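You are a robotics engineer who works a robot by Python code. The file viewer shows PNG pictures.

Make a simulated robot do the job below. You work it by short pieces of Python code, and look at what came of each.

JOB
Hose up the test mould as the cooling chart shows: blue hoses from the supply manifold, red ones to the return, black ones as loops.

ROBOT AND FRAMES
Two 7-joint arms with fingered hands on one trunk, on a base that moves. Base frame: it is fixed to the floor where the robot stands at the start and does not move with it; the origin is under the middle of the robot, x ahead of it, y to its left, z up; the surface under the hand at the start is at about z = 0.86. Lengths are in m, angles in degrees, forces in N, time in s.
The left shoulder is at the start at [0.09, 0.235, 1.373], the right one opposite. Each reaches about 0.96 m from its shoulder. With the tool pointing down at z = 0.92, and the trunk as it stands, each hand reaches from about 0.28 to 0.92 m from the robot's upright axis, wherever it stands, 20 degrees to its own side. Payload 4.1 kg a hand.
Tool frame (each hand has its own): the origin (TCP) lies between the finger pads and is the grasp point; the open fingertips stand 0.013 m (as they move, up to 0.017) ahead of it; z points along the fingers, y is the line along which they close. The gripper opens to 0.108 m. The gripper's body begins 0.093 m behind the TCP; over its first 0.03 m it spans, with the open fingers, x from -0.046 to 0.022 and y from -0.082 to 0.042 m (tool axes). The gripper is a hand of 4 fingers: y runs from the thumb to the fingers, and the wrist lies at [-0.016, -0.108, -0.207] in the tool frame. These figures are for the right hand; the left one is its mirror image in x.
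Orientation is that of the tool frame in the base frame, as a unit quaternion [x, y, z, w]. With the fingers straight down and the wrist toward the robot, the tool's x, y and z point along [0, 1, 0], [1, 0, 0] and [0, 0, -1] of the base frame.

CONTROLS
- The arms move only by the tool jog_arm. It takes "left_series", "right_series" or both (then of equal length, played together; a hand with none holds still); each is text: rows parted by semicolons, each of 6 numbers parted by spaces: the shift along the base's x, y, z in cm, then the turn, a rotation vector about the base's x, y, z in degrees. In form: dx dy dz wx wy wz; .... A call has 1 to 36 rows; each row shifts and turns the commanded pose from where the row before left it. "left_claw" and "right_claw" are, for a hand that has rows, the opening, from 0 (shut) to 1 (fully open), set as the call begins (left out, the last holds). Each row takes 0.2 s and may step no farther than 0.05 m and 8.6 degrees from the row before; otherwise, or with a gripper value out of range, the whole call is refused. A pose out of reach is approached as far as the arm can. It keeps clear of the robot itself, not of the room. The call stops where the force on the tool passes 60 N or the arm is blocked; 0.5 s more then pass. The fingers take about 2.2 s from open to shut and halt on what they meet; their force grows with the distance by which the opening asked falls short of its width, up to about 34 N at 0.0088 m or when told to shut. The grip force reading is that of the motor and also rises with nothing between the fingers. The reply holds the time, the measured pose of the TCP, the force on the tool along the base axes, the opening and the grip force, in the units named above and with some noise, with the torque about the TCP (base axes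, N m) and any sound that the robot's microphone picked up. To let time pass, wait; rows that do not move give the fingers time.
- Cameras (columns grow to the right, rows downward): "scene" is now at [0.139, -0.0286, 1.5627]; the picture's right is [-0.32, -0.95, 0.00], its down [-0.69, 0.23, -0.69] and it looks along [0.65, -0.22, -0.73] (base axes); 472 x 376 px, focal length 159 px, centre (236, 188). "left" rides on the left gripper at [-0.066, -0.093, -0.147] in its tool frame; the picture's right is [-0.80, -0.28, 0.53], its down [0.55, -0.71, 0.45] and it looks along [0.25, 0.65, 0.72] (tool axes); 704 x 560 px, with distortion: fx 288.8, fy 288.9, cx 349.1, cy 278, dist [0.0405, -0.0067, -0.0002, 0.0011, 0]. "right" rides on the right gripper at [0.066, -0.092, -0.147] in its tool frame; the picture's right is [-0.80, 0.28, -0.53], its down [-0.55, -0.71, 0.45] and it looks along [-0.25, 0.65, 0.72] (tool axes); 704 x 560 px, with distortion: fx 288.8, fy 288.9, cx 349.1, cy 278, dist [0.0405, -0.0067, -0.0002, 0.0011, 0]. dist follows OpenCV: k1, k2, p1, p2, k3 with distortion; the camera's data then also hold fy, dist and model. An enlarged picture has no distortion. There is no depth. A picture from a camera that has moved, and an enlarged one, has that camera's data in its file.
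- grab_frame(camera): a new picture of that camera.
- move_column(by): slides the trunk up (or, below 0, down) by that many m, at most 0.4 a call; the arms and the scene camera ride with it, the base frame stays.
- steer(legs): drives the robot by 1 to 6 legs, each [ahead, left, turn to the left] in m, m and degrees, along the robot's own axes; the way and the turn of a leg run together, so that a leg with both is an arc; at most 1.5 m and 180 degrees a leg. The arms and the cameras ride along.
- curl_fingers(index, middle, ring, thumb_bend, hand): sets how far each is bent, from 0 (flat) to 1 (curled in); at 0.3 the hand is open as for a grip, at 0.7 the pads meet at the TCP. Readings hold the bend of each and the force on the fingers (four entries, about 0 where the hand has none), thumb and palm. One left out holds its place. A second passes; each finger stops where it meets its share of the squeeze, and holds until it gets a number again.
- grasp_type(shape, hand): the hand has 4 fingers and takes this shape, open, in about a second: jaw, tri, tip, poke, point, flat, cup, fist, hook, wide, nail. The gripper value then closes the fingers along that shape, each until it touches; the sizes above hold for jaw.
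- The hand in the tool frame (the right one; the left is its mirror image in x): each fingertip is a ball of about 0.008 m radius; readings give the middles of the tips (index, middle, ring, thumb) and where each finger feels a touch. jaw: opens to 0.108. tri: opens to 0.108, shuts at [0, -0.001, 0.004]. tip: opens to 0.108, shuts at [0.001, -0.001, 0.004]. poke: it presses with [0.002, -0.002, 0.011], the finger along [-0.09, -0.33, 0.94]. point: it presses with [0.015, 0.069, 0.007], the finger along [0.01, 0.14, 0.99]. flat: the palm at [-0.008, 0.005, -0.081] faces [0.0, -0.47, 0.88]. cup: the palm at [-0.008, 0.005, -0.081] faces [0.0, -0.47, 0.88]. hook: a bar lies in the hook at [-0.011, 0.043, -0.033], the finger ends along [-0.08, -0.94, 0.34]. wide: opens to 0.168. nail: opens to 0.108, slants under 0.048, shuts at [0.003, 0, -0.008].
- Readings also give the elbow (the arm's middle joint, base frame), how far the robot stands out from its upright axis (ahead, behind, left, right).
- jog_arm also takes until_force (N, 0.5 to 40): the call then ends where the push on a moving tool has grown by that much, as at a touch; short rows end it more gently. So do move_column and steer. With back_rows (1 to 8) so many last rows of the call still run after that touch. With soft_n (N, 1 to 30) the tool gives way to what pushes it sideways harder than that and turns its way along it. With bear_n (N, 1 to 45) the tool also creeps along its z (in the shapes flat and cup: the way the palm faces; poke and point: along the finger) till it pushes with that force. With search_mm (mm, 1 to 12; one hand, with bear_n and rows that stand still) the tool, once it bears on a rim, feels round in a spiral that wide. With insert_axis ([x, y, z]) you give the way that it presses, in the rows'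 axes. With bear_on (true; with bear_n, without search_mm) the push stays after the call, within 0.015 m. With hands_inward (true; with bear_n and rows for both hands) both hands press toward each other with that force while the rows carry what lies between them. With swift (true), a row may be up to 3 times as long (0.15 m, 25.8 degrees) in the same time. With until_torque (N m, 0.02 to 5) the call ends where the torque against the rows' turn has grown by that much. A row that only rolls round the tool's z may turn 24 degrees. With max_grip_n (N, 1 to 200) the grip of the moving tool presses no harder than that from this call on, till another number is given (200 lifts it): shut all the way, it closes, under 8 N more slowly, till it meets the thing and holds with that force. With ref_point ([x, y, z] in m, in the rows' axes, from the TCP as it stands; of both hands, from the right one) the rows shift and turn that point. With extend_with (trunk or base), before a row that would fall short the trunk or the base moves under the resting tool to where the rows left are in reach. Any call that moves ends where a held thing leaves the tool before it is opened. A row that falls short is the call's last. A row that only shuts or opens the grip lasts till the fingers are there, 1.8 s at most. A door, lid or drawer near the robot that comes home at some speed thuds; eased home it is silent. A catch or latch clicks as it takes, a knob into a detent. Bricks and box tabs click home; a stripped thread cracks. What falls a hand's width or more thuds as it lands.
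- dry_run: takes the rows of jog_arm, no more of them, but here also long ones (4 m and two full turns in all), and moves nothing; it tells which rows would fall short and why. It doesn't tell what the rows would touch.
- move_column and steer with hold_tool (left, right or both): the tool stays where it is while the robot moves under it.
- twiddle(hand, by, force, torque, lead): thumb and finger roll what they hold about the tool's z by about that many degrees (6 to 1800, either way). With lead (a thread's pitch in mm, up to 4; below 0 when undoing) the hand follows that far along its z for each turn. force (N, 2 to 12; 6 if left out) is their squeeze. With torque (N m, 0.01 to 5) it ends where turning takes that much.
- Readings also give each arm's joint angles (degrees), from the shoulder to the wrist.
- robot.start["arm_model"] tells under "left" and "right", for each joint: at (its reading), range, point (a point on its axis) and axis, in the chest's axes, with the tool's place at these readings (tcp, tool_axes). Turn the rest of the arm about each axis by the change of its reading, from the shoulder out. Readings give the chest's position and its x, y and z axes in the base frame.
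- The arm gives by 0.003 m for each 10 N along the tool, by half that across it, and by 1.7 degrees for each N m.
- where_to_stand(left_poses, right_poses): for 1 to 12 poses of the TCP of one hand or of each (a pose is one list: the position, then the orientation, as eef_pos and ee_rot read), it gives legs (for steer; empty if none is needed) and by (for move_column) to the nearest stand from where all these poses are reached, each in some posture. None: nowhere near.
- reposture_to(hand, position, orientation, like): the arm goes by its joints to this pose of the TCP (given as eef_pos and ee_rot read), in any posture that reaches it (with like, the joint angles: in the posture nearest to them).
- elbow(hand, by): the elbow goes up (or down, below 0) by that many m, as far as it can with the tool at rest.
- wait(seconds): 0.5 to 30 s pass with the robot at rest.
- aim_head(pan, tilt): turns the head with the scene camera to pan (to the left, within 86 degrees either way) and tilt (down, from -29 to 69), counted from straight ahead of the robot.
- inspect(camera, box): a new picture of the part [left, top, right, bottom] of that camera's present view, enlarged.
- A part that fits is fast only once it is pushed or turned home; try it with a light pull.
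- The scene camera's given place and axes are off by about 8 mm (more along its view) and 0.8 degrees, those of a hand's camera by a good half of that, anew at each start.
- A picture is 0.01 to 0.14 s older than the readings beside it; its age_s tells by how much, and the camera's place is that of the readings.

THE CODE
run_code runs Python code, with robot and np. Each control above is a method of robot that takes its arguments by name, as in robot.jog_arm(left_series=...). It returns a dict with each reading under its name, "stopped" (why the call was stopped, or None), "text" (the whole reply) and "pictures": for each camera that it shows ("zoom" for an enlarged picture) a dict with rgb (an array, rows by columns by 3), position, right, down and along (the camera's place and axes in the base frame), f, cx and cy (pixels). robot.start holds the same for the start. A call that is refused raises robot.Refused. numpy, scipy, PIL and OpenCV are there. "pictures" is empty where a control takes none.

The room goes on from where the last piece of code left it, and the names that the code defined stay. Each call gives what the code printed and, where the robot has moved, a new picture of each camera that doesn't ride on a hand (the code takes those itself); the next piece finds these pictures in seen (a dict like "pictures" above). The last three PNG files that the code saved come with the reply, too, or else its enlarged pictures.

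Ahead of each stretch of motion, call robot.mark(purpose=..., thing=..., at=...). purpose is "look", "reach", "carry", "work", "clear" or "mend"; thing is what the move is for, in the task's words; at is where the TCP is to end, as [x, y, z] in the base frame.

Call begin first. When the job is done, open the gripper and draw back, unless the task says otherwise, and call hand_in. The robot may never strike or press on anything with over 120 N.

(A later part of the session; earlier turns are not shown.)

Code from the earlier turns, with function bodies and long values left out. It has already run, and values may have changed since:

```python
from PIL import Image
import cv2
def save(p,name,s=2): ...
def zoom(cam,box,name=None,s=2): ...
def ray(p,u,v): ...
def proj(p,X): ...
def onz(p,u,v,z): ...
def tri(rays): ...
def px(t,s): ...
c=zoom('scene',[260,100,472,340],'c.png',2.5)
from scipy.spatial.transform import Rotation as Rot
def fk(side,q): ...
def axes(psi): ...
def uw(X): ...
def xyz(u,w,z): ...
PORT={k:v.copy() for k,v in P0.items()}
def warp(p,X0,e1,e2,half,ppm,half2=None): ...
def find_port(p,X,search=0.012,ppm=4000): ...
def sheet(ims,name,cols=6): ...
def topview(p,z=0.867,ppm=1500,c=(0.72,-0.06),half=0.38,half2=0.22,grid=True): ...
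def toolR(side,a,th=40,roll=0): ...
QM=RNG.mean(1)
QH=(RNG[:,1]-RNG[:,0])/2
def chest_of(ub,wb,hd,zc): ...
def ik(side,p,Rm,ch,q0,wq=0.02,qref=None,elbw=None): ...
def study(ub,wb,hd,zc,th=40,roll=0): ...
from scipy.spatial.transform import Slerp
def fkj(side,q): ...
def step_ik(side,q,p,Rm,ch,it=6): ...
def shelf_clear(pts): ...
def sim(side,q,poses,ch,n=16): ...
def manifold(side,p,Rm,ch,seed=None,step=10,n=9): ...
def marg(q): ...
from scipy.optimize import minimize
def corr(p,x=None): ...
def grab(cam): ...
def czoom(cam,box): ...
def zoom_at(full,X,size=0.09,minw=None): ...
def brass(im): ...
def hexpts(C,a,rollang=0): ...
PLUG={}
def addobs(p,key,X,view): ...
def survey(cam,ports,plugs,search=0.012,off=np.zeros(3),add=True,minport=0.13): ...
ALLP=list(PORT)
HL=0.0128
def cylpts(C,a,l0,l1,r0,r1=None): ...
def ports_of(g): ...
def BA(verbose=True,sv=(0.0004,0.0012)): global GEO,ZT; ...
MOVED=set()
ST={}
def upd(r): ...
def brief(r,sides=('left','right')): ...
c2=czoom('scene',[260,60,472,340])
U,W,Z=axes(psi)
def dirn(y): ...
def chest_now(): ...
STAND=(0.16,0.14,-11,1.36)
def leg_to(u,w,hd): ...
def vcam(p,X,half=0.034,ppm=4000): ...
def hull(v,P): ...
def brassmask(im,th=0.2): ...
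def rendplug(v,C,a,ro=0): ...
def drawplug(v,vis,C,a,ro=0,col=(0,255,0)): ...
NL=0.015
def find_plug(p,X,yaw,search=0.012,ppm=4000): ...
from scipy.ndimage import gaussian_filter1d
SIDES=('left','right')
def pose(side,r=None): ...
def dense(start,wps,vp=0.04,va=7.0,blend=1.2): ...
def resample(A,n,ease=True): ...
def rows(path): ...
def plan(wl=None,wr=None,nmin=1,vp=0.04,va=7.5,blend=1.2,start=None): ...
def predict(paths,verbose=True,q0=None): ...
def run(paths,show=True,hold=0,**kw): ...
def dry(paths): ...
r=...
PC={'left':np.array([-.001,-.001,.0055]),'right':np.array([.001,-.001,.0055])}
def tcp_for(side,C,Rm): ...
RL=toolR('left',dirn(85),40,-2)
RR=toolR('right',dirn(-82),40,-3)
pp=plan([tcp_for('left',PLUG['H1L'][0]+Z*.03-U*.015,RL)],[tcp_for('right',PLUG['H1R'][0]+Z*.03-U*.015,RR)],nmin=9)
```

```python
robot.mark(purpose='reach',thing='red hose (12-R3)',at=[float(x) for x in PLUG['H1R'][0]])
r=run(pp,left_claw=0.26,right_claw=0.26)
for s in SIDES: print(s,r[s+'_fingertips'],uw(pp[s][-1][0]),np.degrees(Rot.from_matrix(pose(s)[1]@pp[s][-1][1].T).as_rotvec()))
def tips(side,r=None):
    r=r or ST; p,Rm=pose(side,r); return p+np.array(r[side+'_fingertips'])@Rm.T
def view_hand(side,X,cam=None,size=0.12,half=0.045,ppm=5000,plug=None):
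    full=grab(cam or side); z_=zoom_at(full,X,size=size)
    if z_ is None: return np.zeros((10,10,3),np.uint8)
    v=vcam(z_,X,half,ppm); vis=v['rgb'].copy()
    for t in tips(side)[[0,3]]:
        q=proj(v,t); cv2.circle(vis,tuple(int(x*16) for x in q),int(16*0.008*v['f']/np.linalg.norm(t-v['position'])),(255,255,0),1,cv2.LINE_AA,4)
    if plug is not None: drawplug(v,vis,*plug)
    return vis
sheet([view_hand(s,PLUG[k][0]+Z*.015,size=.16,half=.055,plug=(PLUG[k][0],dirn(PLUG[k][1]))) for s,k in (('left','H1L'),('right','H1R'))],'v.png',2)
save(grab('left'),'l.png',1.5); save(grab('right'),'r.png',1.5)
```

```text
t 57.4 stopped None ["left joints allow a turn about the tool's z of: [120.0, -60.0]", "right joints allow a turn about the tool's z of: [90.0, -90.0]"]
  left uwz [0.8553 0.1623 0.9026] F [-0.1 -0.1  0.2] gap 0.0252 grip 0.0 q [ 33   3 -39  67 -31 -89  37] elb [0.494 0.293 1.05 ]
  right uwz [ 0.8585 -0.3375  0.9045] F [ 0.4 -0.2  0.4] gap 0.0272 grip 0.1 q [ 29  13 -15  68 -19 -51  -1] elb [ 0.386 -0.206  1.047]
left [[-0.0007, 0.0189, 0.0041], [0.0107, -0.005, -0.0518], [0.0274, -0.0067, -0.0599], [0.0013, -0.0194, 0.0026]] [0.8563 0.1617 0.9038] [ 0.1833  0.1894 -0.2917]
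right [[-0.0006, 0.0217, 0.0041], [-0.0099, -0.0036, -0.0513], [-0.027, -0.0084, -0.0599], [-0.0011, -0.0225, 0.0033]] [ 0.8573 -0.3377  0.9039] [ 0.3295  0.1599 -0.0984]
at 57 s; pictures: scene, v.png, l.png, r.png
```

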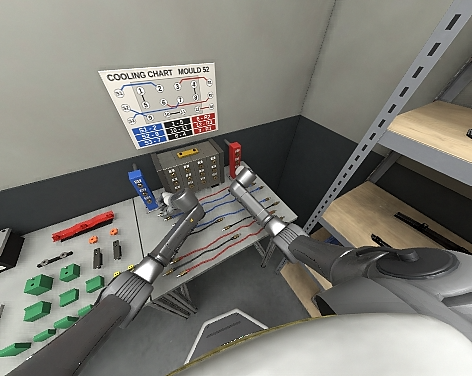

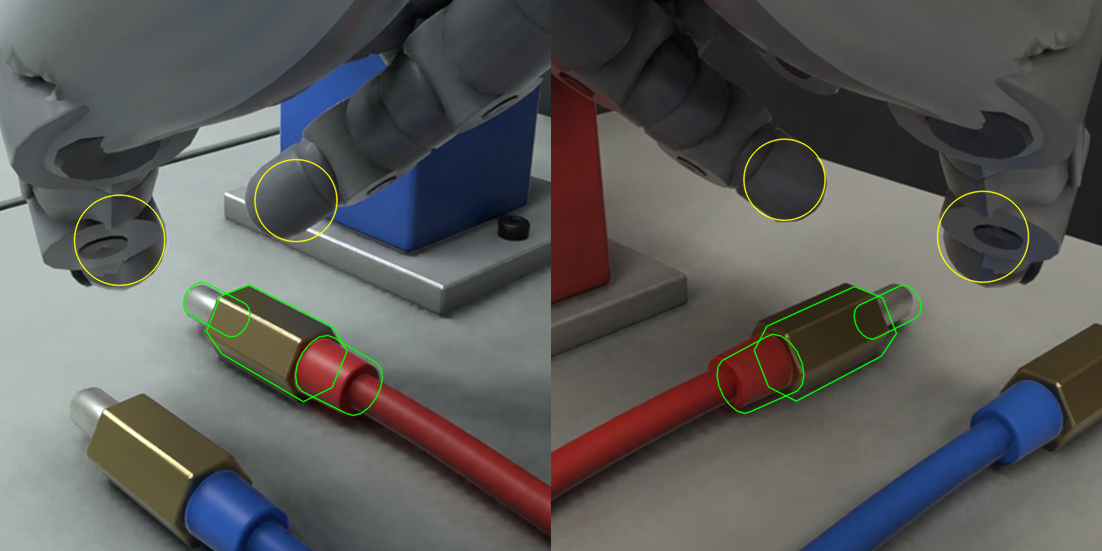

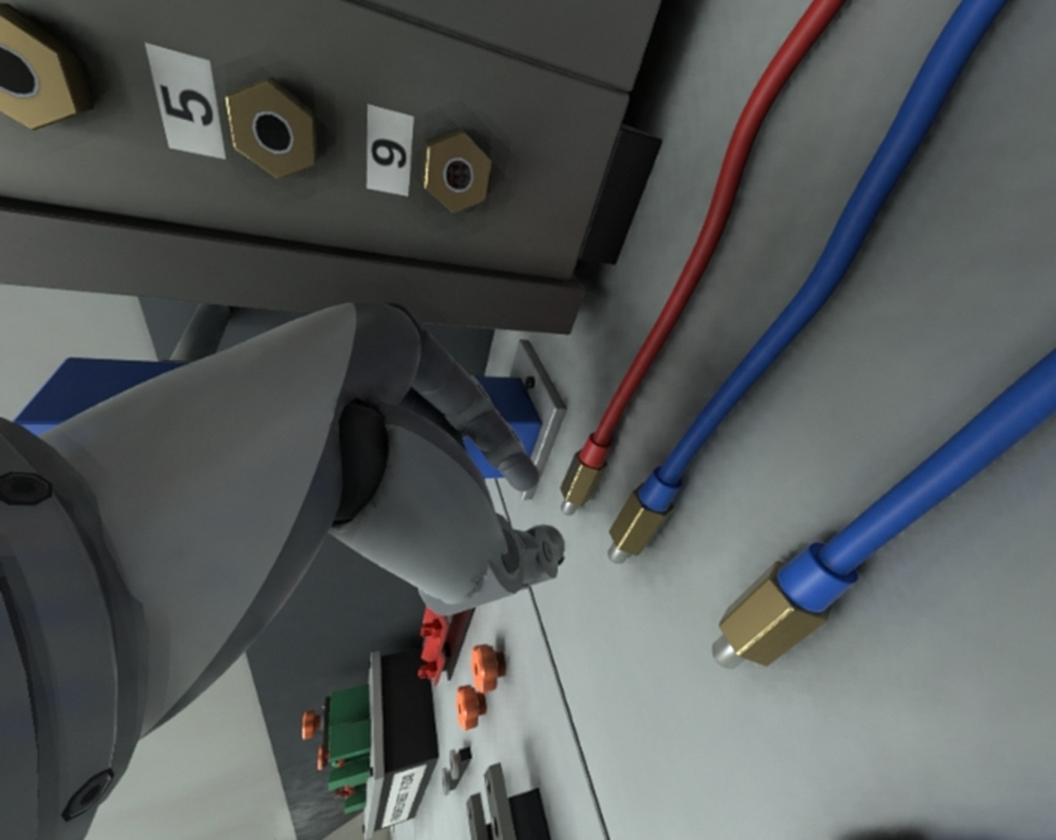

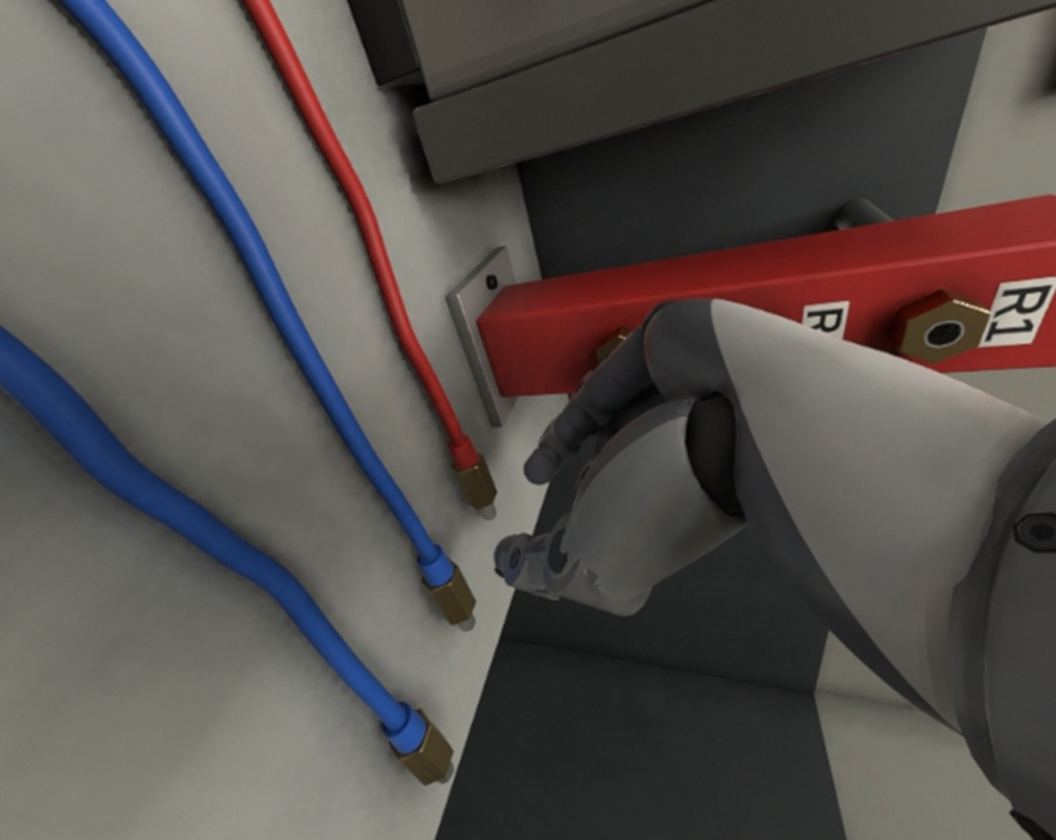

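```python
survey('left',['5','9'],['H1L','H2L','H3L'],search=0.008)
survey('right',['R1'],['H1R','H2R','H3R'],search=0.008)
BA()
ch=chest_now()
for s in SIDES:
    m=manifold(s,*pose(s),ch,seed=np.array(ST[s+'_joint angles']),step=8,n=14)
    for q,pts in m:
        x=(q-QM)/QH; J=fkj(s,q)[3]
        print(s,np.round(q).astype(int),np.round(pts[3],2),'c2 %.3f c4 %.3f c6 %.3f man %.4f'%((x**2).sum(),(x**4).sum(),(x**6).sum(),np.sqrt(np.linalg.det(J@J.T))))
```

```text
left view 11 {'5': [-0.4, -0.4], '9': [-0.2, -0.6], 'H2L': [-0.6, -0.2, 87.9], 'H3L': [-1.0, -0.3, 90.2]}
right view 12 {'R1': [2.4, 0.5], 'H1R': [2.1, 0.5, -91.4], 'H2R': [1.8, -0.2, -89.5], 'H3R': [1.2, -0.4, -89.8]}
scene [-0.07  1.5  -0.48] [-3.2  0.2 -1.2] sd [0.1  0.09 0.07] [1.5 1.7 1.3]
left [-0.35  0.04  0.15] [-3.6 -0.2 -5.3] sd [0.09 0.07 0.07] [0.7 1.  1.3]
right [ 0.25 -0.18  0.26] [-2.6  0.8 -6.1] sd [0.07 0.07 0.06] [0.7 1.  1.1]
geo [ 0.9115 -0.0516  0.9962 -0.1509  0.      0.2495 -0.0002 -0.0002 -0.2493  0.0003  0.8685  0.0699  0.0549] -8.644424091142346 
sd mm [1.3 0.6 0.7 1.7 0.3 0.2 0.2 0.4 0.3 0.3 0.7 0.1 0.1]
view 1 left 23 rms mm 0.13 [ 0.07 -0.08  0.03] [-0.5 -0.2 -0.3]
view 2 right 30 rms mm 0.13 [-0.04  0.07 -0.03] [ 0.6  0.2 -0.3]
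view 3 scene 33 rms mm 0.18 [ 0.   -0.01  0.  ] [-0.1 -0.  -0. ]
view 4 left 15 rms mm 0.19 [-0.05  0.07 -0.02] [ 0.4 -0.1 -0.1]
view 5 right 25 rms mm 0.10 [ 0.04  0.01 -0.03] [ 0.  -0.1  0.2]
view 6 scene 31 rms mm 0.17 [ 0.01  0.01 -0.  ] [ 0.  -0.   0.1]
view 7 right 8 rms mm 0.20 [-0.    0.05  0.01] [ 0.3 -0.3 -0.1]
view 8 left 7 rms mm 0.20 [-0.03  0.03  0.03] [0.3 0.4 0. ]
view 9 right 7 rms mm 0.13 [ 0.07 -0.08  0.01] [-0.6 -0.6 -0.1]
view 10 scene 24 rms mm 0.12 [-0.01  0.01 -0.01] [ 0.   0.  -0.1]
view 11 left 4 rms mm 0.18 [ 0.   -0.01 -0.04] [-0.2 -0.   0.3]
view 12 right 4 rms mm 0.14 [-0.06 -0.04  0.04] [-0.3  0.7  0.2]
left [  76   22 -116   81   41  -86   92] [0.66 0.32 1.27] c2 1.799 c4 0.826 c6 0.440 man 0.1004
left [  73   23 -111   81   37  -88   89] [0.66 0.33 1.26] c2 1.729 c4 0.785 c6 0.412 man 0.1014
left [  69   23 -106   80   33  -90   86] [0.65 0.34 1.24] c2 1.663 c4 0.754 c6 0.395 man 0.1023
left [  66   23 -101   79   29  -92   82] [0.64 0.34 1.22] c2 1.603 c4 0.729 c6 0.387 man 0.1030
left [ 63  23 -96  79  25 -93  79] [0.64 0.35 1.2 ] c2 1.547 c4 0.709 c6 0.385 man 0.1036
left [ 60  23 -92  78  21 -95  75] [0.63 0.35 1.19] c2 1.497 c4 0.692 c6 0.386 man 0.1042
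left [ 57  22 -87  77  17 -96  72] [0.62 0.36 1.17] c2 1.450 c4 0.678 c6 0.388 man 0.1046
left [ 54  21 -82  76  13 -96  68] [0.61 0.36 1.15] c2 1.409 c4 0.665 c6 0.389 man 0.1050
left [ 51  20 -78  75   8 -96  65] [0.6  0.35 1.14] c2 1.372 c4 0.653 c6 0.387 man 0.1052
left [ 48  19 -73  74   4 -96  61] [0.59 0.35 1.12] c2 1.341 c4 0.641 c6 0.383 man 0.1053
left [ 46  17 -69  73  -1 -96  58] [0.57 0.35 1.11] c2 1.314 c4 0.629 c6 0.376 man 0.1052
left [ 44  15 -64  71  -5 -96  54] [0.56 0.34 1.1 ] c2 1.292 c4 0.617 c6 0.367 man 0.1049
left [ 41  13 -59  70 -10 -95  51] [0.55 0.34 1.09] c2 1.275 c4 0.606 c6 0.355 man 0.1044
left [ 39  11 -55  69 -14 -94  48] [0.54 0.33 1.08] c2 1.263 c4 0.597 c6 0.343 man 0.1037
left [ 37   9 -50  68 -19 -92  44] [0.53 0.32 1.07] c2 1.257 c4 0.591 c6 0.332 man 0.1026
left [ 36   6 -46  67 -24 -91  41] [0.51 0.31 1.06] c2 1.256 c4 0.589 c6 0.324 man 0.1014
left [ 34   4 -41  66 -28 -89  38] [0.5  0.3  1.05] c2 1.261 c4 0.592 c6 0.321 man 0.0998
left [ 33   1 -37  65 -33 -87  36] [0.49 0.28 1.05] c2 1.272 c4 0.602 c6 0.326 man 0.0980
left [ 32  -2 -32  64 -37 -85  33] [0.48 0.27 1.05] c2 1.288 c4 0.621 c6 0.340 man 0.0959
left [ 31  -5 -27  64 -42 -83  31] [0.47 0.26 1.04] c2 1.310 c4 0.649 c6 0.367 man 0.0936
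left [ 30  -7 -22  63 -47 -80  28] [0.46 0.24 1.04] c2 1.338 c4 0.688 c6 0.410 man 0.0911
left [ 29 -10 -17  62 -51 -78  26] [0.45 0.23 1.04] c2 1.371 c4 0.739 c6 0.470 man 0.0884
left [ 29 -13 -12  62 -56 -75  25] [0.44 0.22 1.04] c2 1.410 c4 0.802 c6 0.551 man 0.0855
left [ 29 -16  -7  61 -60 -72  23] [0.43 0.2  1.05] c2 1.454 c4 0.879 c6 0.654 man 0.0826
left [ 29 -19  -2  61 -64 -69  22] [0.43 0.19 1.05] c2 1.502 c4 0.968 c6 0.781 man 0.0796
left [ 29 -21   3  60 -69 -66  20] [0.42 0.17 1.06] c2 1.556 c4 1.070 c6 0.932 man 0.0767
right [  62   44 -102   73    9  -50   68] [ 0.47 -0.36  1.25] c2 0.881 c4 0.294 c6 0.122 man 0.0764
right [ 59  44 -96  73   8 -51  64] [ 0.46 -0.36  1.24] c2 0.811 c4 0.243 c6 0.089 man 0.0769
right [ 56  44 -90  73   7 -52  59] [ 0.45 -0.36  1.22] c2 0.747 c4 0.200 c6 0.064 man 0.0773
right [ 53  43 -85  73   6 -52  55] [ 0.44 -0.36  1.2 ] c2 0.691 c4 0.166 c6 0.046 man 0.0775
right [ 50  42 -79  72   4 -53  51] [ 0.43 -0.35  1.19] c2 0.642 c4 0.138 c6 0.034 man 0.0776
right [ 47  41 -73  72   3 -53  46] [ 0.43 -0.35  1.17] c2 0.600 c4 0.117 c6 0.026 man 0.0775
right [ 44  39 -67  71   1 -54  42] [ 0.42 -0.34  1.16] c2 0.565 c4 0.100 c6 0.020 man 0.0774
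right [ 42  37 -62  71  -1 -54  38] [ 0.41 -0.33  1.14] c2 0.537 c4 0.089 c6 0.017 man 0.0772
right [ 39  35 -56  70  -2 -54  33] [ 0.41 -0.33  1.13] c2 0.517 c4 0.081 c6 0.015 man 0.0769
right [ 37  33 -51  70  -4 -54  29] [ 0.4  -0.31  1.11] c2 0.504 c4 0.078 c6 0.014 man 0.0766
right [ 35  30 -45  69  -6 -54  25] [ 0.4 -0.3  1.1] c2 0.498 c4 0.077 c6 0.014 man 0.0761
right [ 34  27 -40  69  -8 -54  20] [ 0.39 -0.29  1.09] c2 0.499 c4 0.080 c6 0.015 man 0.0755
right [ 32  25 -35  68 -11 -53  16] [ 0.39 -0.27  1.08] c2 0.508 c4 0.087 c6 0.017 man 0.0748
right [ 31  21 -29  68 -13 -53  11] [ 0.39 -0.25  1.07] c2 0.523 c4 0.098 c6 0.021 man 0.0740
right [ 31  18 -24  67 -15 -52   7] [ 0.39 -0.24  1.06] c2 0.545 c4 0.113 c6 0.027 man 0.0729
right [ 30  15 -19  66 -17 -51   2] [ 0.39 -0.22  1.05] c2 0.573 c4 0.134 c6 0.036 man 0.0717
right [ 30  12 -14  66 -20 -50  -2] [ 0.39 -0.2   1.05] c2 0.607 c4 0.160 c6 0.049 man 0.0703
right [ 30   9  -8  66 -22 -49  -6] [ 0.4  -0.18  1.05] c2 0.646 c4 0.191 c6 0.068 man 0.0687
right [ 30   5  -3  65 -24 -48 -11] [ 0.4  -0.16  1.04] c2 0.691 c4 0.230 c6 0.093 man 0.0669
right [ 31   2   2  65 -26 -47 -15] [ 0.4  -0.15  1.05] c2 0.740 c4 0.275 c6 0.127 man 0.0650
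right [ 31  -1   8  64 -28 -45 -19] [ 0.41 -0.13  1.05] c2 0.792 c4 0.326 c6 0.168 man 0.0630
right [ 33  -4  13  64 -30 -44 -24] [ 0.42 -0.11  1.05] c2 0.849 c4 0.384 c6 0.219 man 0.0610
right [ 34  -7  19  64 -32 -42 -28] [ 0.42 -0.1   1.06] c2 0.908 c4 0.446 c6 0.279 man 0.0589
right [ 36  -9  25  64 -34 -41 -32] [ 0.43 -0.08  1.06] c2 0.969 c4 0.513 c6 0.348 man 0.0569
right [ 38 -12  30  63 -35 -39 -36] [ 0.44 -0.07  1.07] c2 1.032 c4 0.582 c6 0.423 man 0.0549
right [ 40 -14  36  63 -37 -38 -40] [ 0.44 -0.06  1.08] c2 1.096 c4 0.651 c6 0.502 man 0.0529
right [ 42 -16  42  63 -38 -36 -44] [ 0.45 -0.04  1.09] c2 1.160 c4 0.720 c6 0.583 man 0.0511
right [ 45 -17  48  63 -39 -34 -48] [ 0.46 -0.03  1.1 ] c2 1.225 c4 0.786 c6 0.662 man 0.0492
right [ 47 -19  54  63 -40 -33 -52] [ 0.47 -0.03  1.11] c2 1.290 c4 0.849 c6 0.735 man 0.0474
at 57 s; pictures: sv_left.png, sv_right.png
```

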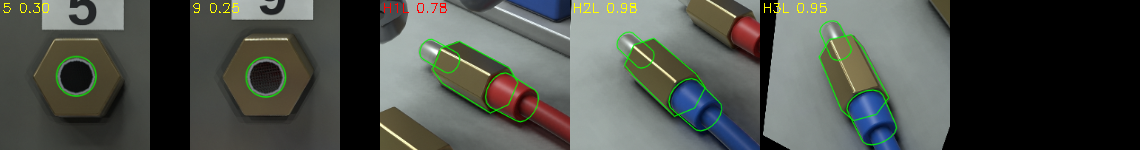

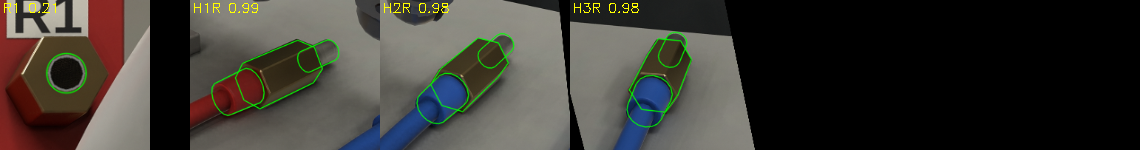

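```python
c3=czoom('scene',[260,0,472,300]); s3=1000/c3['rgb'].shape[1]; Image.fromarray(c3['rgb']).resize((1000,int(c3['rgb'].shape[0]*s3)),Image.LANCZOS).save('c.png'); print(c3['rgb'].shape)
c['cam']='scene'; cc=corr(c); c2=corr(c2)
# post edges at about board height in the first two views
for nm,e1,e2 in (('front edge',(780,185),(1010,240)),('rear edge',(872,140),(1078,240))):
    r1=ray(cc,e1[0]/2.5,e1[1]/2.5); r2=ray(c2,e2[0]/2.5,e2[1]/2.5)
    t=np.linalg.solve(np.stack([r1[1][:2],-r2[1][:2]],1),(r2[0]-r1[0])[:2]); print(nm,uw(r1[0]+t[0]*r1[1]),uw(r2[0]+t[1]*r2[1]))
def settle(side,q,p,Rm,ch,n=60,k=0.25):
    for i in range(n):
        J=fkj(side,q)[3]; v=np.linalg.svd(J)[2][-1]; g=(q-QM)/QH**2
        d=-v*(v@g)/(v@(v/QH**2))*k
        q,e,pts=step_ik(side,q+np.clip(d,-8,8),p,Rm,ch)
        if np.abs(d).max()<0.05: break
    return q,e,pts
for st in [None,(0.16,0.19,-16,1.36),(0.13,0.17,-14,1.36),(0.16,0.14,-11,1.28)]:
  chx=chest_now() if st is None else chest_of(*st); print(st)
  for k in ('R3','R1','8'):
    for ro in (20,40,55,70):
        g=(PORT[k]-U*.02,toolR('right',U,40,ro)); q,e,pts=ik('right',*g,chx,np.array([45,35,-48,70,50,-55,-90.]),wq=0.01,qref=[45,35,-48,70,50,-55,-90.])
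        q,e,pts=settle('right',q,*g,chx); print(' ',k,ro,np.round(q).astype(int),np.round(pts[3],3),'e %.3f clr %.3f'%(e,shelf_clear(pts)))
```

```text
(376, 472, 3)
front edge [ 0.4857 -0.4969  1.3034] [ 0.4857 -0.4969  1.3413]
rear edge [ 0.4295 -0.4635  1.3745] [ 0.4295 -0.4635  1.3721]
None
  R3 20 [ 48  42 -48  70  77 -48 -97] [ 0.432 -0.36   1.195] e 0.000 clr -0.005
  R3 40 [ 53  44 -67  76  54 -47 -77] [ 0.448 -0.36   1.219] e 0.000 clr -0.005
  R3 55 [ 54  40 -72  76  38 -55 -70] [ 0.46  -0.341  1.21 ] e 0.000 clr 0.014
  R3 70 [ 53  35 -73  72  24 -64 -69] [ 0.469 -0.312  1.186] e 0.000 clr 0.043
  R1 20 [ 53  50 -47  81  78 -56 -89] [ 0.43  -0.391  1.247] e 0.000 clr -0.036
  R1 40 [ 59  50 -62  87  59 -58 -76] [ 0.446 -0.386  1.27 ] e 0.000 clr -0.031
  R1 55 [ 60  47 -68  87  45 -65 -71] [ 0.462 -0.37   1.266] e 0.000 clr -0.015
  R1 70 [ 60  42 -71  85  32 -74 -71] [ 0.475 -0.346  1.246] e 0.000 clr 0.009
  8 20 [ 57  43 -65  87  63 -45 -64] [ 0.465 -0.351  1.235] e 0.000 clr 0.004
  8 40 [ 61  38 -73  87  47 -57 -56] [ 0.491 -0.323  1.241] e 0.000 clr 0.032
  8 55 [ 62  33 -76  85  37 -69 -57] [ 0.507 -0.292  1.23 ] e 0.000 clr 0.066
  8 70 [ 61  26 -77  79  27 -79 -60] [ 0.516 -0.255  1.208] e 0.000 clr 0.104
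(0.16, 0.19, -16, 1.36)
  R3 20 [  53   32  -40   52   79  -55 -115] [ 0.438 -0.278  1.196] e 0.000 clr 0.077
  R3 40 [ 56  36 -62  64  61 -47 -92] [ 0.435 -0.293  1.212] e 0.000 clr 0.062
  R3 55 [ 57  35 -71  65  43 -50 -80] [ 0.444 -0.282  1.21 ] e 0.000 clr 0.073
  R3 70 [ 56  30 -74  62  27 -57 -76] [ 0.451 -0.257  1.19 ] e 0.000 clr 0.098
  R1 20 [  57   41  -42   66   81  -61 -102] [ 0.427 -0.32   1.244] e 0.000 clr 0.035
  R1 40 [ 61  43 -60  75  64 -57 -88] [ 0.431 -0.325  1.265] e 0.000 clr 0.030
  R1 55 [ 63  42 -68  77  49 -61 -80] [ 0.441 -0.315  1.266] e 0.000 clr 0.040
  R1 70 [ 62  38 -72  76  34 -68 -78] [ 0.452 -0.296  1.249] e 0.000 clr 0.059
  8 20 [ 58  37 -60  78  70 -48 -79] [ 0.442 -0.295  1.227] e 0.000 clr 0.060
  8 40 [ 63  34 -72  80  52 -55 -66] [ 0.464 -0.277  1.242] e 0.000 clr 0.078
  8 55 [ 63  30 -76  78  40 -64 -64] [ 0.479 -0.25   1.233] e 0.000 clr 0.105
  8 70 [ 62  24 -77  73  28 -73 -66] [ 0.488 -0.216  1.212] e 0.000 clr 0.139
(0.13, 0.17, -14, 1.36)
  R3 20 [  55   29  -37   45   77  -56 -117] [ 0.441 -0.269  1.202] e 0.000 clr 0.086
  R3 40 [ 57  33 -60  58  61 -48 -94] [ 0.435 -0.286  1.211] e 0.000 clr 0.069
  R3 55 [ 58  32 -70  59  44 -50 -82] [ 0.442 -0.274  1.208] e 0.000 clr 0.081
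  R3 70 [ 57  27 -73  55  29 -55 -78] [ 0.449 -0.247  1.191] e 0.000 clr 0.108
  R1 20 [  59   39  -41   61   80  -61 -103] [ 0.428 -0.317  1.246] e 0.000 clr 0.038
  R1 40 [ 62  41 -59  70  63 -58 -89] [ 0.431 -0.322  1.263] e 0.000 clr 0.033
  R1 55 [ 64  39 -67  72  49 -61 -81] [ 0.44  -0.311  1.264] e 0.000 clr 0.044
  R1 70 [ 63  35 -71  71  35 -67 -79] [ 0.45  -0.291  1.248] e 0.000 clr 0.064
  8 20 [ 59  34 -59  73  70 -48 -80] [ 0.44  -0.289  1.226] e 0.000 clr 0.066
  8 40 [ 63  32 -70  74  52 -55 -68] [ 0.46  -0.269  1.24 ] e 0.000 clr 0.086
  8 55 [ 64  27 -74  72  41 -63 -66] [ 0.473 -0.241  1.232] e 0.000 clr 0.114
  8 70 [ 63  21 -76  66  29 -71 -67] [ 0.481 -0.205  1.213] e 0.000 clr 0.150
(0.16, 0.14, -11, 1.28)
  R3 20 [ 51  47 -47  78  78 -54 -91] [ 0.429 -0.381  1.153] e 0.000 clr -0.026
  R3 40 [ 57  48 -63  83  58 -55 -76] [ 0.445 -0.377  1.176] e 0.000 clr -0.022
  R3 55 [ 59  45 -69  84  44 -62 -71] [ 0.46  -0.361  1.172] e 0.000 clr -0.006
  R3 70 [ 58  40 -72  81  30 -71 -71] [ 0.472 -0.336  1.151] e 0.000 clr 0.019
  R1 20 [ 58  52 -44  83  81 -62 -86] [ 0.433 -0.397  1.203] e 0.000 clr -0.042
  R1 40 [ 63  53 -58  89  64 -65 -77] [ 0.448 -0.391  1.226] e 0.000 clr -0.036
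  R1 55 [ 65  50 -65  91  51 -71 -73] [ 0.463 -0.376  1.227] e 0.000 clr -0.021
  R1 70 [ 65  46 -69  90  39 -79 -73] [ 0.478 -0.357  1.212] e 0.000 clr -0.002
  8 20 [ 61  46 -61  92  68 -52 -63] [ 0.467 -0.361  1.191] e 0.000 clr -0.006
  8 40 [ 66  42 -70  93  53 -64 -57] [ 0.495 -0.334  1.205] e 0.000 clr 0.022
  8 55 [ 68  37 -74  91  44 -74 -57] [ 0.514 -0.305  1.2  ] e 0.000 clr 0.054
  8 70 [ 67  31 -76  87  35 -85 -61] [ 0.526 -0.272  1.18 ] e 0.000 clr 0.090
at 57 s; pictures: c.png
```

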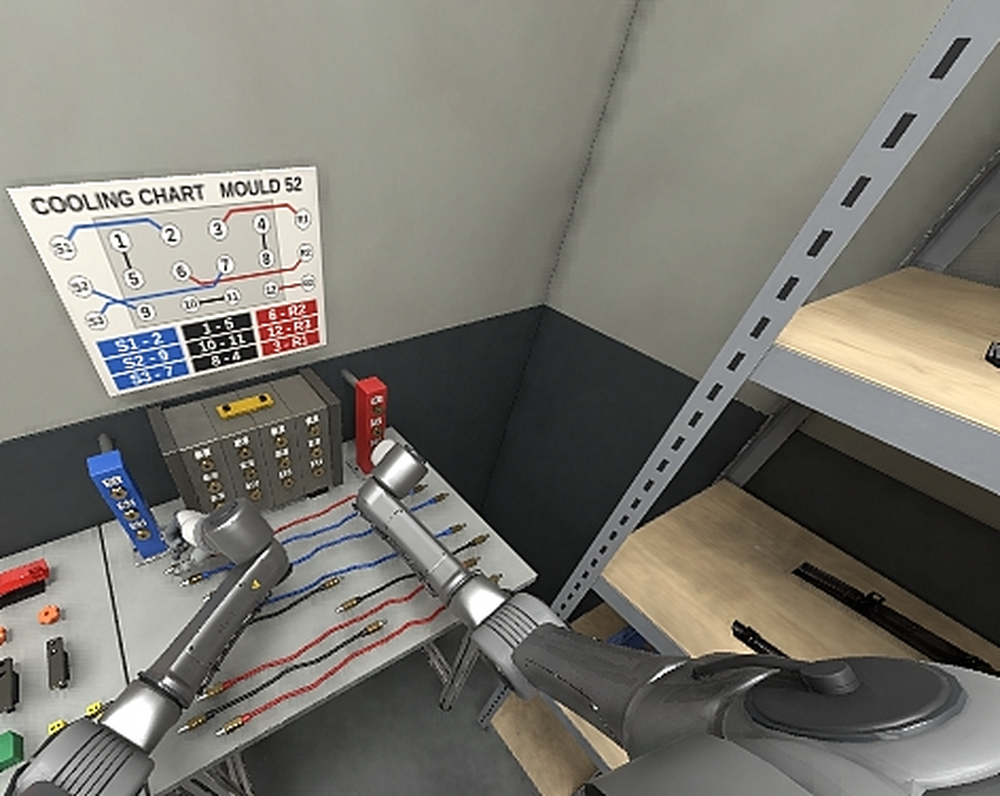

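```python
c3=corr(c3)
rs=[]
for p,s_,pts in ((cc,2.5,[(895,52),(853,112),(815,163)]),(c2,2.5,[(1163,110),(1110,166),(1062,215),(1020,258)]),(c3,s3,[(950,58),(900,131),(855,192),(818,244)])):
    for t in pts:
        o,d=ray(p,*px(t,s_)); d=d*[1,1,0]; rs.append((o*[1,1,0],d/np.linalg.norm(d)))
A=np.zeros((2,2));b_=np.zeros(2)
for o,d in rs: M=np.eye(2)-np.outer(d[:2],d[:2]); A+=M; b_+=M@o[:2]
X=np.r_[np.linalg.solve(A,b_),0]; print('slots',uw(X),[round(float(np.cross(d,X-o)[2]),4) for o,d in rs])
print('foot',uw(onz(c3,485/s3,724/s3,0)),uw(onz(c2,585/2.5,722/2.5,0)),uw(onz(cc,421/2.5,700/2.5,0)))
for t in ((748,362),(775,345),(1000,424)):
    o,d=ray(c3,*px(t,s3)); print(uw(o+d*((X-o)@W)/(d@W)))
```

```text
slots [ 0.4543 -0.4668  0.    ] [-0.0013, 0.0001, 0.0003, 0.0004, 0.0008, 0.0004, 0.0001, -0.0001, 0.0007, -0.0005, -0.0008]
foot [ 0.4493 -0.4909  0.    ] [ 0.4365 -0.4779  0.    ] [ 0.4401 -0.4807  0.    ]
[ 0.4448 -0.4668  1.348 ]
[ 0.4338 -0.4668  1.3717]
[ 0.2744 -0.4668  1.3786]
at 57 s; pictures: none, as the robot has not moved
```

```python
PC={'left':np.array([.0003,-.0003,.0037]),'right':np.array([-.0003,-.0003,.0037])}
BACK=0.003
def gpt(k,dz=0): return PLUG[k][0]-dirn(PLUG[k][1])*BACK+Z*dz
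pp=plan([tcp_for('left',gpt('H1L',.018),RL),tcp_for('left',gpt('H1L',.0),RL)],[tcp_for('right',gpt('H1R',.018),RR),tcp_for('right',gpt('H1R',.0),RR)],nmin=10,blend=.3)
r=run(pp,until_force=3)
for s,k in (('left','H1L'),('right','H1R')): print(s,(uw(tips(s)[[0,3]])-uw(PLUG[k][0]))*1000,r[s+'_finger forces'],r[s+'_wrist_torque'])
sheet([view_hand(s,PLUG[k][0],size=.14,half=.045,ppm=6000,plug=(PLUG[k][0],dirn(PLUG[k][1]))) for s,k in (('left','H1L'),('right','H1R'))],'v.png',2)
```

```text
t 60.0 stopped stopped in row 10 (right hand): the force on the tool changed by as much as was asked; the commanded pose now lies on the row's line, as far along as the tool got ["left joints allow a turn about the tool's z of: [110.0, -40.0]", "right joints allow a turn about the tool's z of: [70.0, -80.0]", "stopped in row 10 (right hand): the force on the tool changed by as much as was asked; the commanded pose now lies on the row's line, as far along as the tool got"]
  left uwz [0.8729 0.1588 0.8739] F [ 0.4 -0.  -0.1] gap 0.0277 grip 0.1 q [ 35   2 -40  58 -30 -84  41] elb [0.503 0.281 1.057]
  right uwz [ 0.8733 -0.3352  0.8742] F [-0.3  0.7 -0.8] gap 0.0273 grip 0.0 q [ 31  13 -19  58 -22 -45   6] elb [ 0.399 -0.206  1.057]
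left [[ 22.7639  -5.0007   3.9463]
 [-19.8178  -1.9583   2.7974]] [0.0, 0.0, 0.1, 0.0, 0.1, 0.1] [0.0, 0.01, -0.02]
right [[ 22.3657   4.5716   4.0719]
 [-21.2817  -0.908    2.6217]] [0.0, 0.0, 0.0, 0.0, 0.0, 0.1] [0.0, -0.01, -0.01]
at 60 s; pictures: scene, v.png
```

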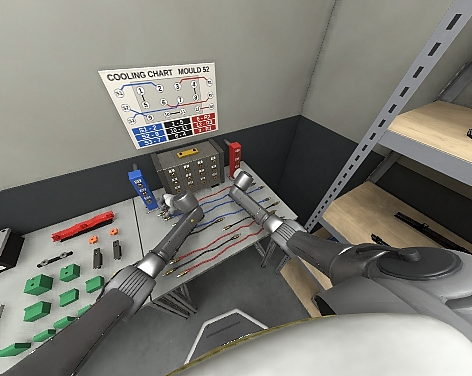

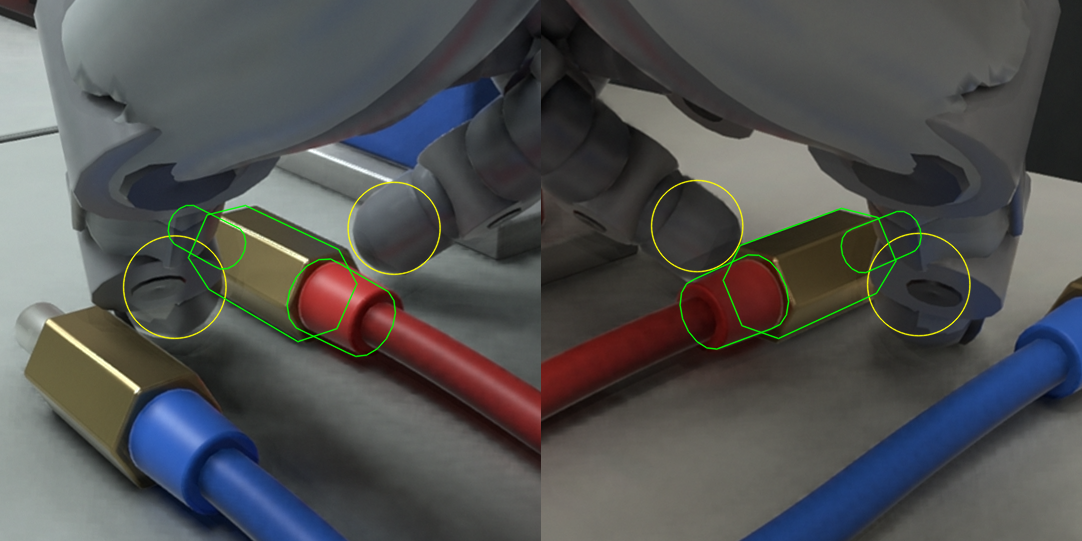

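```python
def nudge(side_d,n=2,hold=2,show=True,**kw):
    ser={s+'_series':'; '.join(['%.3f %.3f %.3f 0 0 0'%tuple(100*np.array(d)/n)]*n+['0 0 0 0 0 0']*hold) for s,d in side_d.items()}
    r=upd(robot.jog_arm(**ser,**kw))
    if show: brief(r,list(side_d))
    return r
r=nudge({'left':-Z*.0015-U*.001,'right':-Z*.0015-U*.0005})
print(r['text'])
for s,k in (('left','H1L'),('right','H1R')): print(s,(uw(tips(s)[[0,3]])-uw(PLUG[k][0]))*1000)
```

```text
t 61.1 stopped None ["left joints allow a turn about the tool's z of: [110.0, -40.0]", "right joints allow a turn about the tool's z of: [70.0, -80.0]"]
  left uwz [0.87   0.1587 0.873 ] F [-0.1  0.3  0.2] gap 0.0277 grip 0.0 q [ 35   1 -40  58 -30 -84  42] elb [0.505 0.281 1.057]
  right uwz [ 0.8721 -0.3352  0.873 ] F [0.5 0.5 3.3] gap 0.0273 grip 0.1 q [ 32  13 -19  58 -22 -45   6] elb [ 0.403 -0.207  1.055]
time: 61.1
left_eef_pos: [0.8839, 0.0271, 0.873]
left_ee_rot: [0.732, 0.588, 0.28, -0.198]
left_force: [-0.1, 0.3, 0.2]
left_mean force: [-0.07, 0.36, -0.09]
left_wrist_torque: [0.01, 0.0, 0.01]
left_gripper_width: 0.0277
left_grasp_force: 0.0
left_shape: tip
left_bend: [0.6, 0.93, 0.95, 0.6]
left_finger forces: [0.0, 0.0, 0.0, 0.1, 0.2, 0.0]
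left_fingertips: [[0.0008, 0.021, 0.0036], [0.0087, -0.0031, -0.0507], [0.0274, -0.0078, -0.0594], [0.0008, -0.0217, 0.0029]]
left_joint angles: [35.1, 1.4, -39.6, 58.0, -30.4, -83.6, 41.7]
left_elbow: [0.5416, 0.2026, 1.0567]
right_eef_pos: [0.8123, -0.4616, 0.873]
right_ee_rot: [0.674, 0.654, -0.227, 0.258]
right_force: [0.6, 0.4, 3.3]
right_mean force: [0.0, -0.36, 3.76]
right_wrist_torque: [-0.05, 0.14, -0.02]
right_gripper_width: 0.0273
right_grasp_force: 0.1
right_shape: tip
right_bend: [0.59, 0.93, 0.95, 0.6]
right_finger forces: [0.0, 0.1, 0.0, 0.0, 4.0, 0.1]
right_fingertips: [[-0.0006, 0.0217, 0.0041], [-0.0099, -0.0036, -0.0513], [-0.027, -0.0084, -0.0599], [-0.0007, -0.0223, 0.003]]
right_touch: [-, -, -, [0.0025, -0.0261, 0.0133]]
right_joint angles: [31.5, 13.1, -18.7, 58.3, -21.7, -45.2, 6.2]
right_elbow: [0.368, -0.2644, 1.0552]
left joints allow a turn about the tool's z of: [110.0, -40.0]
right joints allow a turn about the tool's z of: [70.0, -80.0]
trunk travel left (down, up): [-0.866, 0.074]
robot x, y, heading: [0.177, 0.1165, -19.6]
stands out: [0.833, 0.289, 0.306, 0.37]
chest position: [0.1811, 0.1126, 1.3599]
chest axes: [[0.9422, -0.3349, -0.0039], [0.335, 0.9422, 0.0005], [0.0035, -0.0018, 1.0]]
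head pan, tilt: [-18.5, 46.4]
left [[ 19.8367  -5.0381   3.0463]
 [-22.745   -1.9956   1.8974]]
right [[ 21.145    4.5683   2.814 ]
 [-22.5113  -0.8694   1.4805]]
at 61 s; pictures: scene
```

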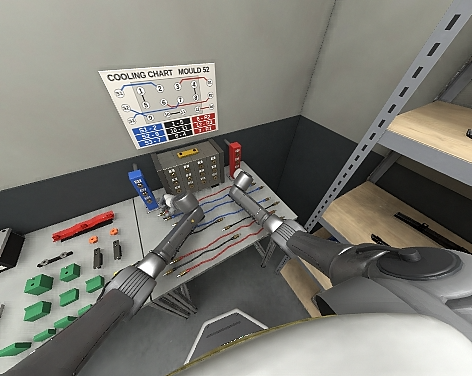

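```python
r=nudge({'left':-Z*.0007+U*.0007,'right':Z*.0003+U*.0003},n=1,hold=4,left_claw=0,right_claw=0)
def fing(r):
    for s in SIDES: print(s,'tips',[r[s+'_fingertips'][i] for i in (0,3)],'ff',r[s+'_finger forces'],'touch',r.get(s+'_touch'))
fing(r)
sheet([view_hand(s,PLUG[k][0],size=.14,half=.045,ppm=6000,plug=(PLUG[k][0],dirn(PLUG[k][1]))) for s,k in (('left','H1L'),('right','H1R'))],'v.png',2)
```

```text
t 63.6 stopped None ["left joints allow a turn about the tool's z of: [110.0, -40.0]", "right joints allow a turn about the tool's z of: [70.0, -80.0]"]
  left uwz [0.8714 0.157  0.8817] F [-1.9  0.6 21. ] gap 0.0105 grip 5.1 q [ 36   1 -39  58 -30 -84  41] elb [0.507 0.277 1.06 ]
  right uwz [ 0.8727 -0.3318  0.8828] F [-1.9  0.6 19.5] gap 0.0045 grip 4.9 q [ 32  13 -19  58 -22 -45   6] elb [ 0.404 -0.203  1.056]
left tips [[-0.0018, 0.0091, 0.0034], [-0.0016, -0.0048, 0.0007]] ff [2.5, 0.0, 0.0, 0.0, 20.9, 0.0] touch [[-0.0033, 0.0041, 0.0056], None, None, [-0.0046, -0.0032, 0.0044]]
right tips [[0.0019, 0.0074, 0.003], [0.0026, -0.0051, 0.0023]] ff [4.9, 0.1, 0.0, 0.0, 20.5, 0.0] touch [[0.0043, 0.0026, 0.0066], None, None, [0.0051, -0.0051, 0.006]]
at 64 s; pictures: scene, v.png
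```

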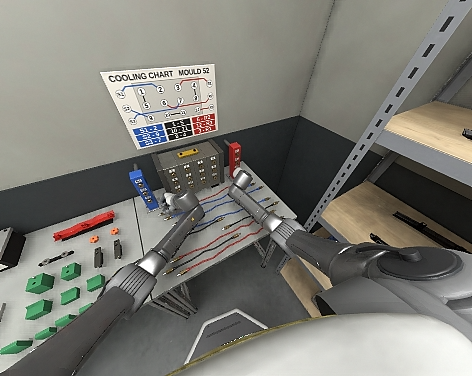

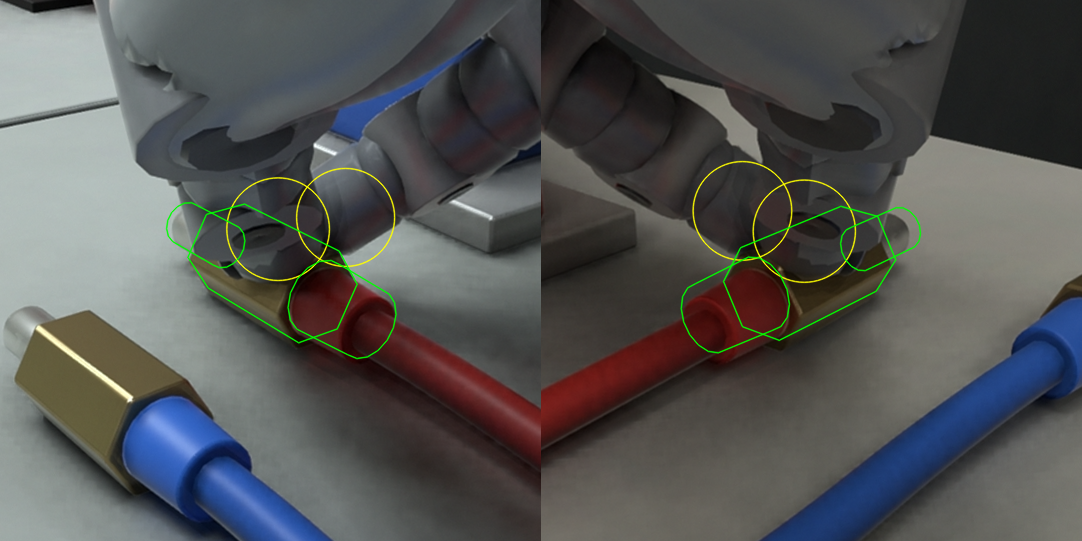

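```python
robot.mark(purpose='mend',thing='red hose (12-R3)',at=[float(x) for x in gpt('H1R',.04)-U*.05])
r=nudge({'left':Z*.04-U*.05,'right':Z*.04-U*.05},n=4,hold=0)
r=upd(robot.grasp_type(shape='nail',hand='left')); r=upd(robot.grasp_type(shape='nail',hand='right')); fing(r); brief(r)
```

```text
t 64.8 stopped stopped in row 4 (left hand): the held thing left the tool; the commanded pose is now the measured one ["left joints allow a turn about the tool's z of: [120.0, -60.0]", "right joints allow a turn about the tool's z of: [90.0, -100.0]", 'stopped in row 4 (left hand): the held thing left the tool; the commanded pose is now the measured one']
  left uwz [0.8469 0.1592 0.8946] F [ 0.4 -0.2  0.5] gap 0.0061 grip 10.5 q [ 32   2 -39  67 -32 -89  38] elb [0.489 0.29  1.044]
  right uwz [ 0.8474 -0.3342  0.8923] F [ 0.4 -0.9  0.6] gap 0.0 grip 33.9 q [ 27  14 -18  70 -19 -51   2] elb [ 0.373 -0.216  1.038]
left tips [[-0.0002, 0.0594, 0.0044], [0.0065, -0.0609, 0.0027]] ff [0.0, 0.1, 0.0, 0.1, 0.1, 0.0] touch None
right tips [[-0.0017, 0.0567, 0.0043], [-0.0074, -0.0552, 0.0043]] ff [0.0, 0.0, 0.0, 0.0, 0.0, 0.0] touch None
t 66.8 stopped None []
  left uwz [0.8464 0.1579 0.8945] F [-0.3 -0.2 -0.2] gap 0.1023 grip 0.0 q [ 32   2 -39  68 -32 -89  38] elb [0.484 0.292 1.042]
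  right uwz [ 0.8455 -0.3349  0.8944] F [-0.3 -0.5 -0.3] gap 0.1035 grip 0.1 q [ 27  14 -18  70 -19 -51   2] elb [ 0.373 -0.216  1.038]
at 67 s; pictures: scene
```

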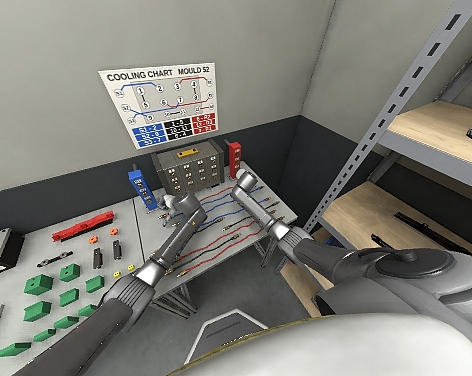

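```python
robot.mark(purpose='mend',thing='red hose (12-R3)',at=[float(x) for x in gpt('H1R')])
pp=plan([tcp_for('left',gpt('H1L',.024)-U*.005,RL)],[tcp_for('right',gpt('H1R',.024)-U*.005,RR)],nmin=9)
r=run(pp,left_claw=0.25,right_claw=0.25); fing(r); print(r['left_bend'],r['right_bend'])
sheet([view_hand(s,PLUG[k][0]+Z*.015,size=.15,half=.05,ppm=5500,plug=(PLUG[k][0],dirn(PLUG[k][1]))) for s,k in (('left','H1L'),('right','H1R'))],'v.png',2)
sheet([view_hand(s,PLUG[k][0]+Z*.025,cam='scene',size=.15,half=.06,ppm=4500) for s,k in (('left','H1L'),('right','H1R'))],'v2.png',2)
```

```text
t 69.2 stopped None ["left joints allow a turn about the tool's z of: [110.0, -50.0]", "right joints allow a turn about the tool's z of: [80.0, -90.0]"]
  left uwz [0.8639 0.1585 0.8958] F [-0.3  0.9  0.2] gap 0.0269 grip 0.0 q [ 34   2 -38  64 -31 -87  38] elb [0.498 0.285 1.052]
  right uwz [ 0.8653 -0.3351  0.8927] F [-5.6 -0.  -2.3] gap 0.0256 grip 0.1 q [ 30  14 -18  64 -20 -49   3] elb [ 0.394 -0.213  1.05 ]
left tips [[-0.0018, 0.0214, -0.0076], [0.0001, -0.0222, -0.0091]] ff [0.0, 0.0, 0.0, 0.0, 0.1, 0.0] touch None
right tips [[0.0015, 0.0188, -0.0085], [-0.0002, -0.0223, -0.0094]] ff [5.8, 0.1, 0.0, 0.1, 0.0, 0.1] touch [[-0.0008, 0.0563, -0.044], None, None, None]
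[0.69, 0.93, 0.95, 0.28] [0.7, 0.93, 0.95, 0.3]
at 69 s; pictures: scene, v.png, v2.png
```

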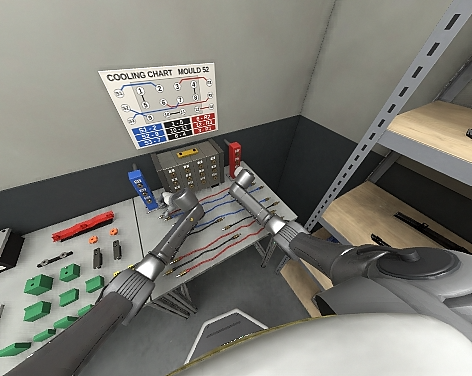

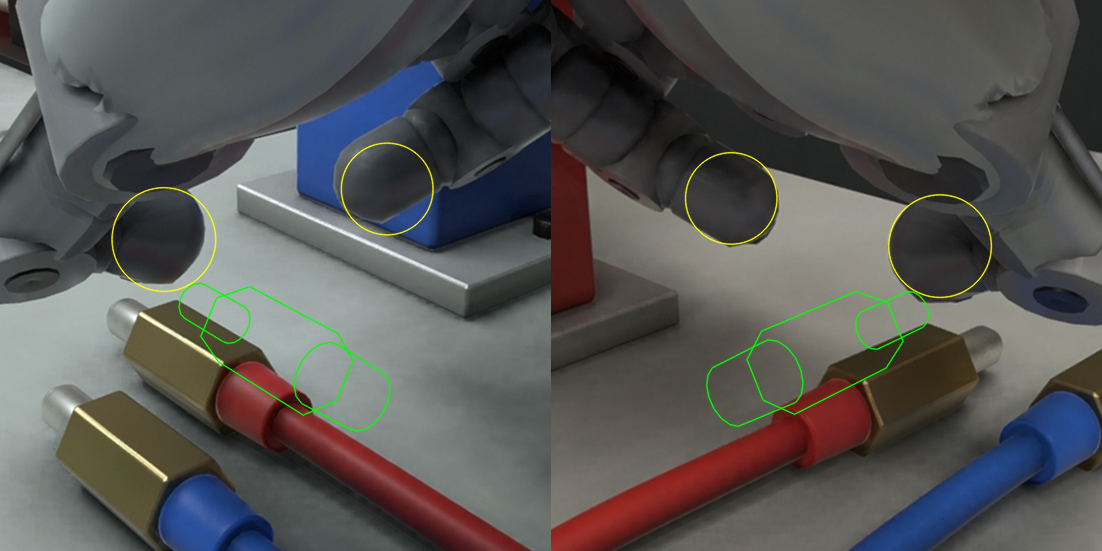

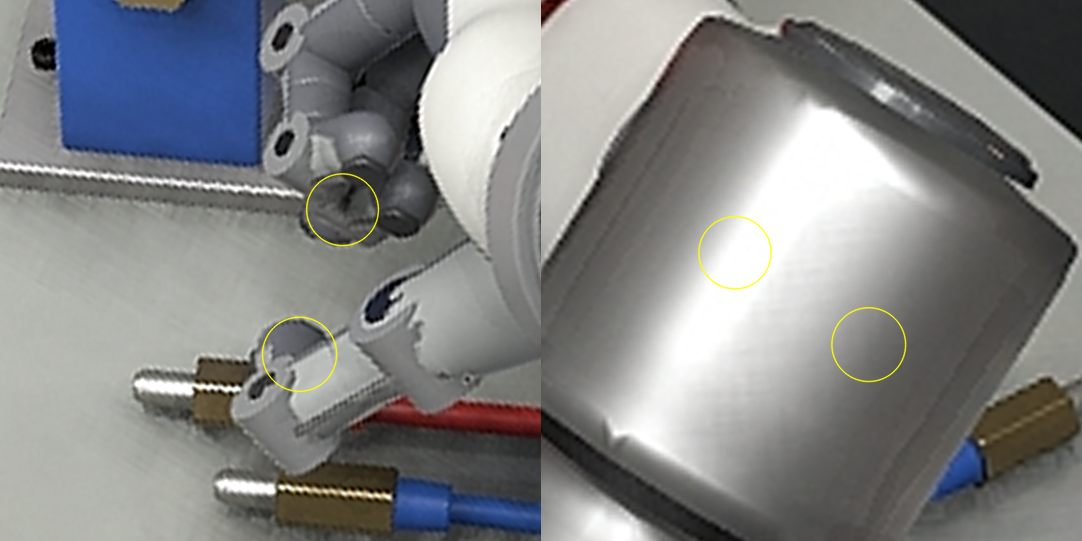

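```python
MOVED.update(['H1L','H1R'])
def relocate(k,cam,guess=None,search=0.015,yaw=None,setit=True):
    X0=PLUG[k][0] if guess is None else guess
    z_=zoom_at(grab(cam),X0); C,y,sc,vis=find_plug(z_,X0,PLUG[k][1] if yaw is None else yaw,search)
    print(k,cam,None if C is None else uw(C),y,round(sc,3))
    if setit and C is not None and sc>0.9: PLUG[k]=[C,y]
    return vis
ims=[relocate('H1L','left',PLUG['H1L'][0]-U*.017+W*.003),relocate('H1R','right',PLUG['H1R'][0]-U*.017-W*.003)]
r=nudge({'right':-U*.008},n=2,hold=0)
ims+=[relocate('H2L','left',setit=False),relocate('H2R','right',setit=False)]
sheet(ims,'v0.png',4)
Xt=tips('left')[3]
va=vcam(zoom_at(grab('left'),Xt,.2),Xt,.06,4500); vb=vcam(zoom_at(grab('scene'),Xt,.15),Xt,.06,4500)
sheet([va['rgb'],vb['rgb']],'v.png',2)
```

```text
H1L left [0.8569 0.1683 0.8685] 89.87733632785944 0.958
H1R right [ 0.8537 -0.3369  0.8685] -92.51543441290283 0.994
t 70.1 stopped None ["right joints allow a turn about the tool's z of: [80.0, -90.0]"]
  right uwz [ 0.8584 -0.3333  0.8936] F [-0.1 -0.3  0.4] gap 0.0296 grip 0.1 q [ 29  14 -18  67 -20 -50   3] elb [ 0.385 -0.213  1.047]
H2L left [0.8287 0.1454 0.8685] 88.79101481300259 0.975
H2R right [ 0.824  -0.3578  0.8685] -88.08895517181115 0.958
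at 70 s; pictures: scene, v0.png, v.png
```

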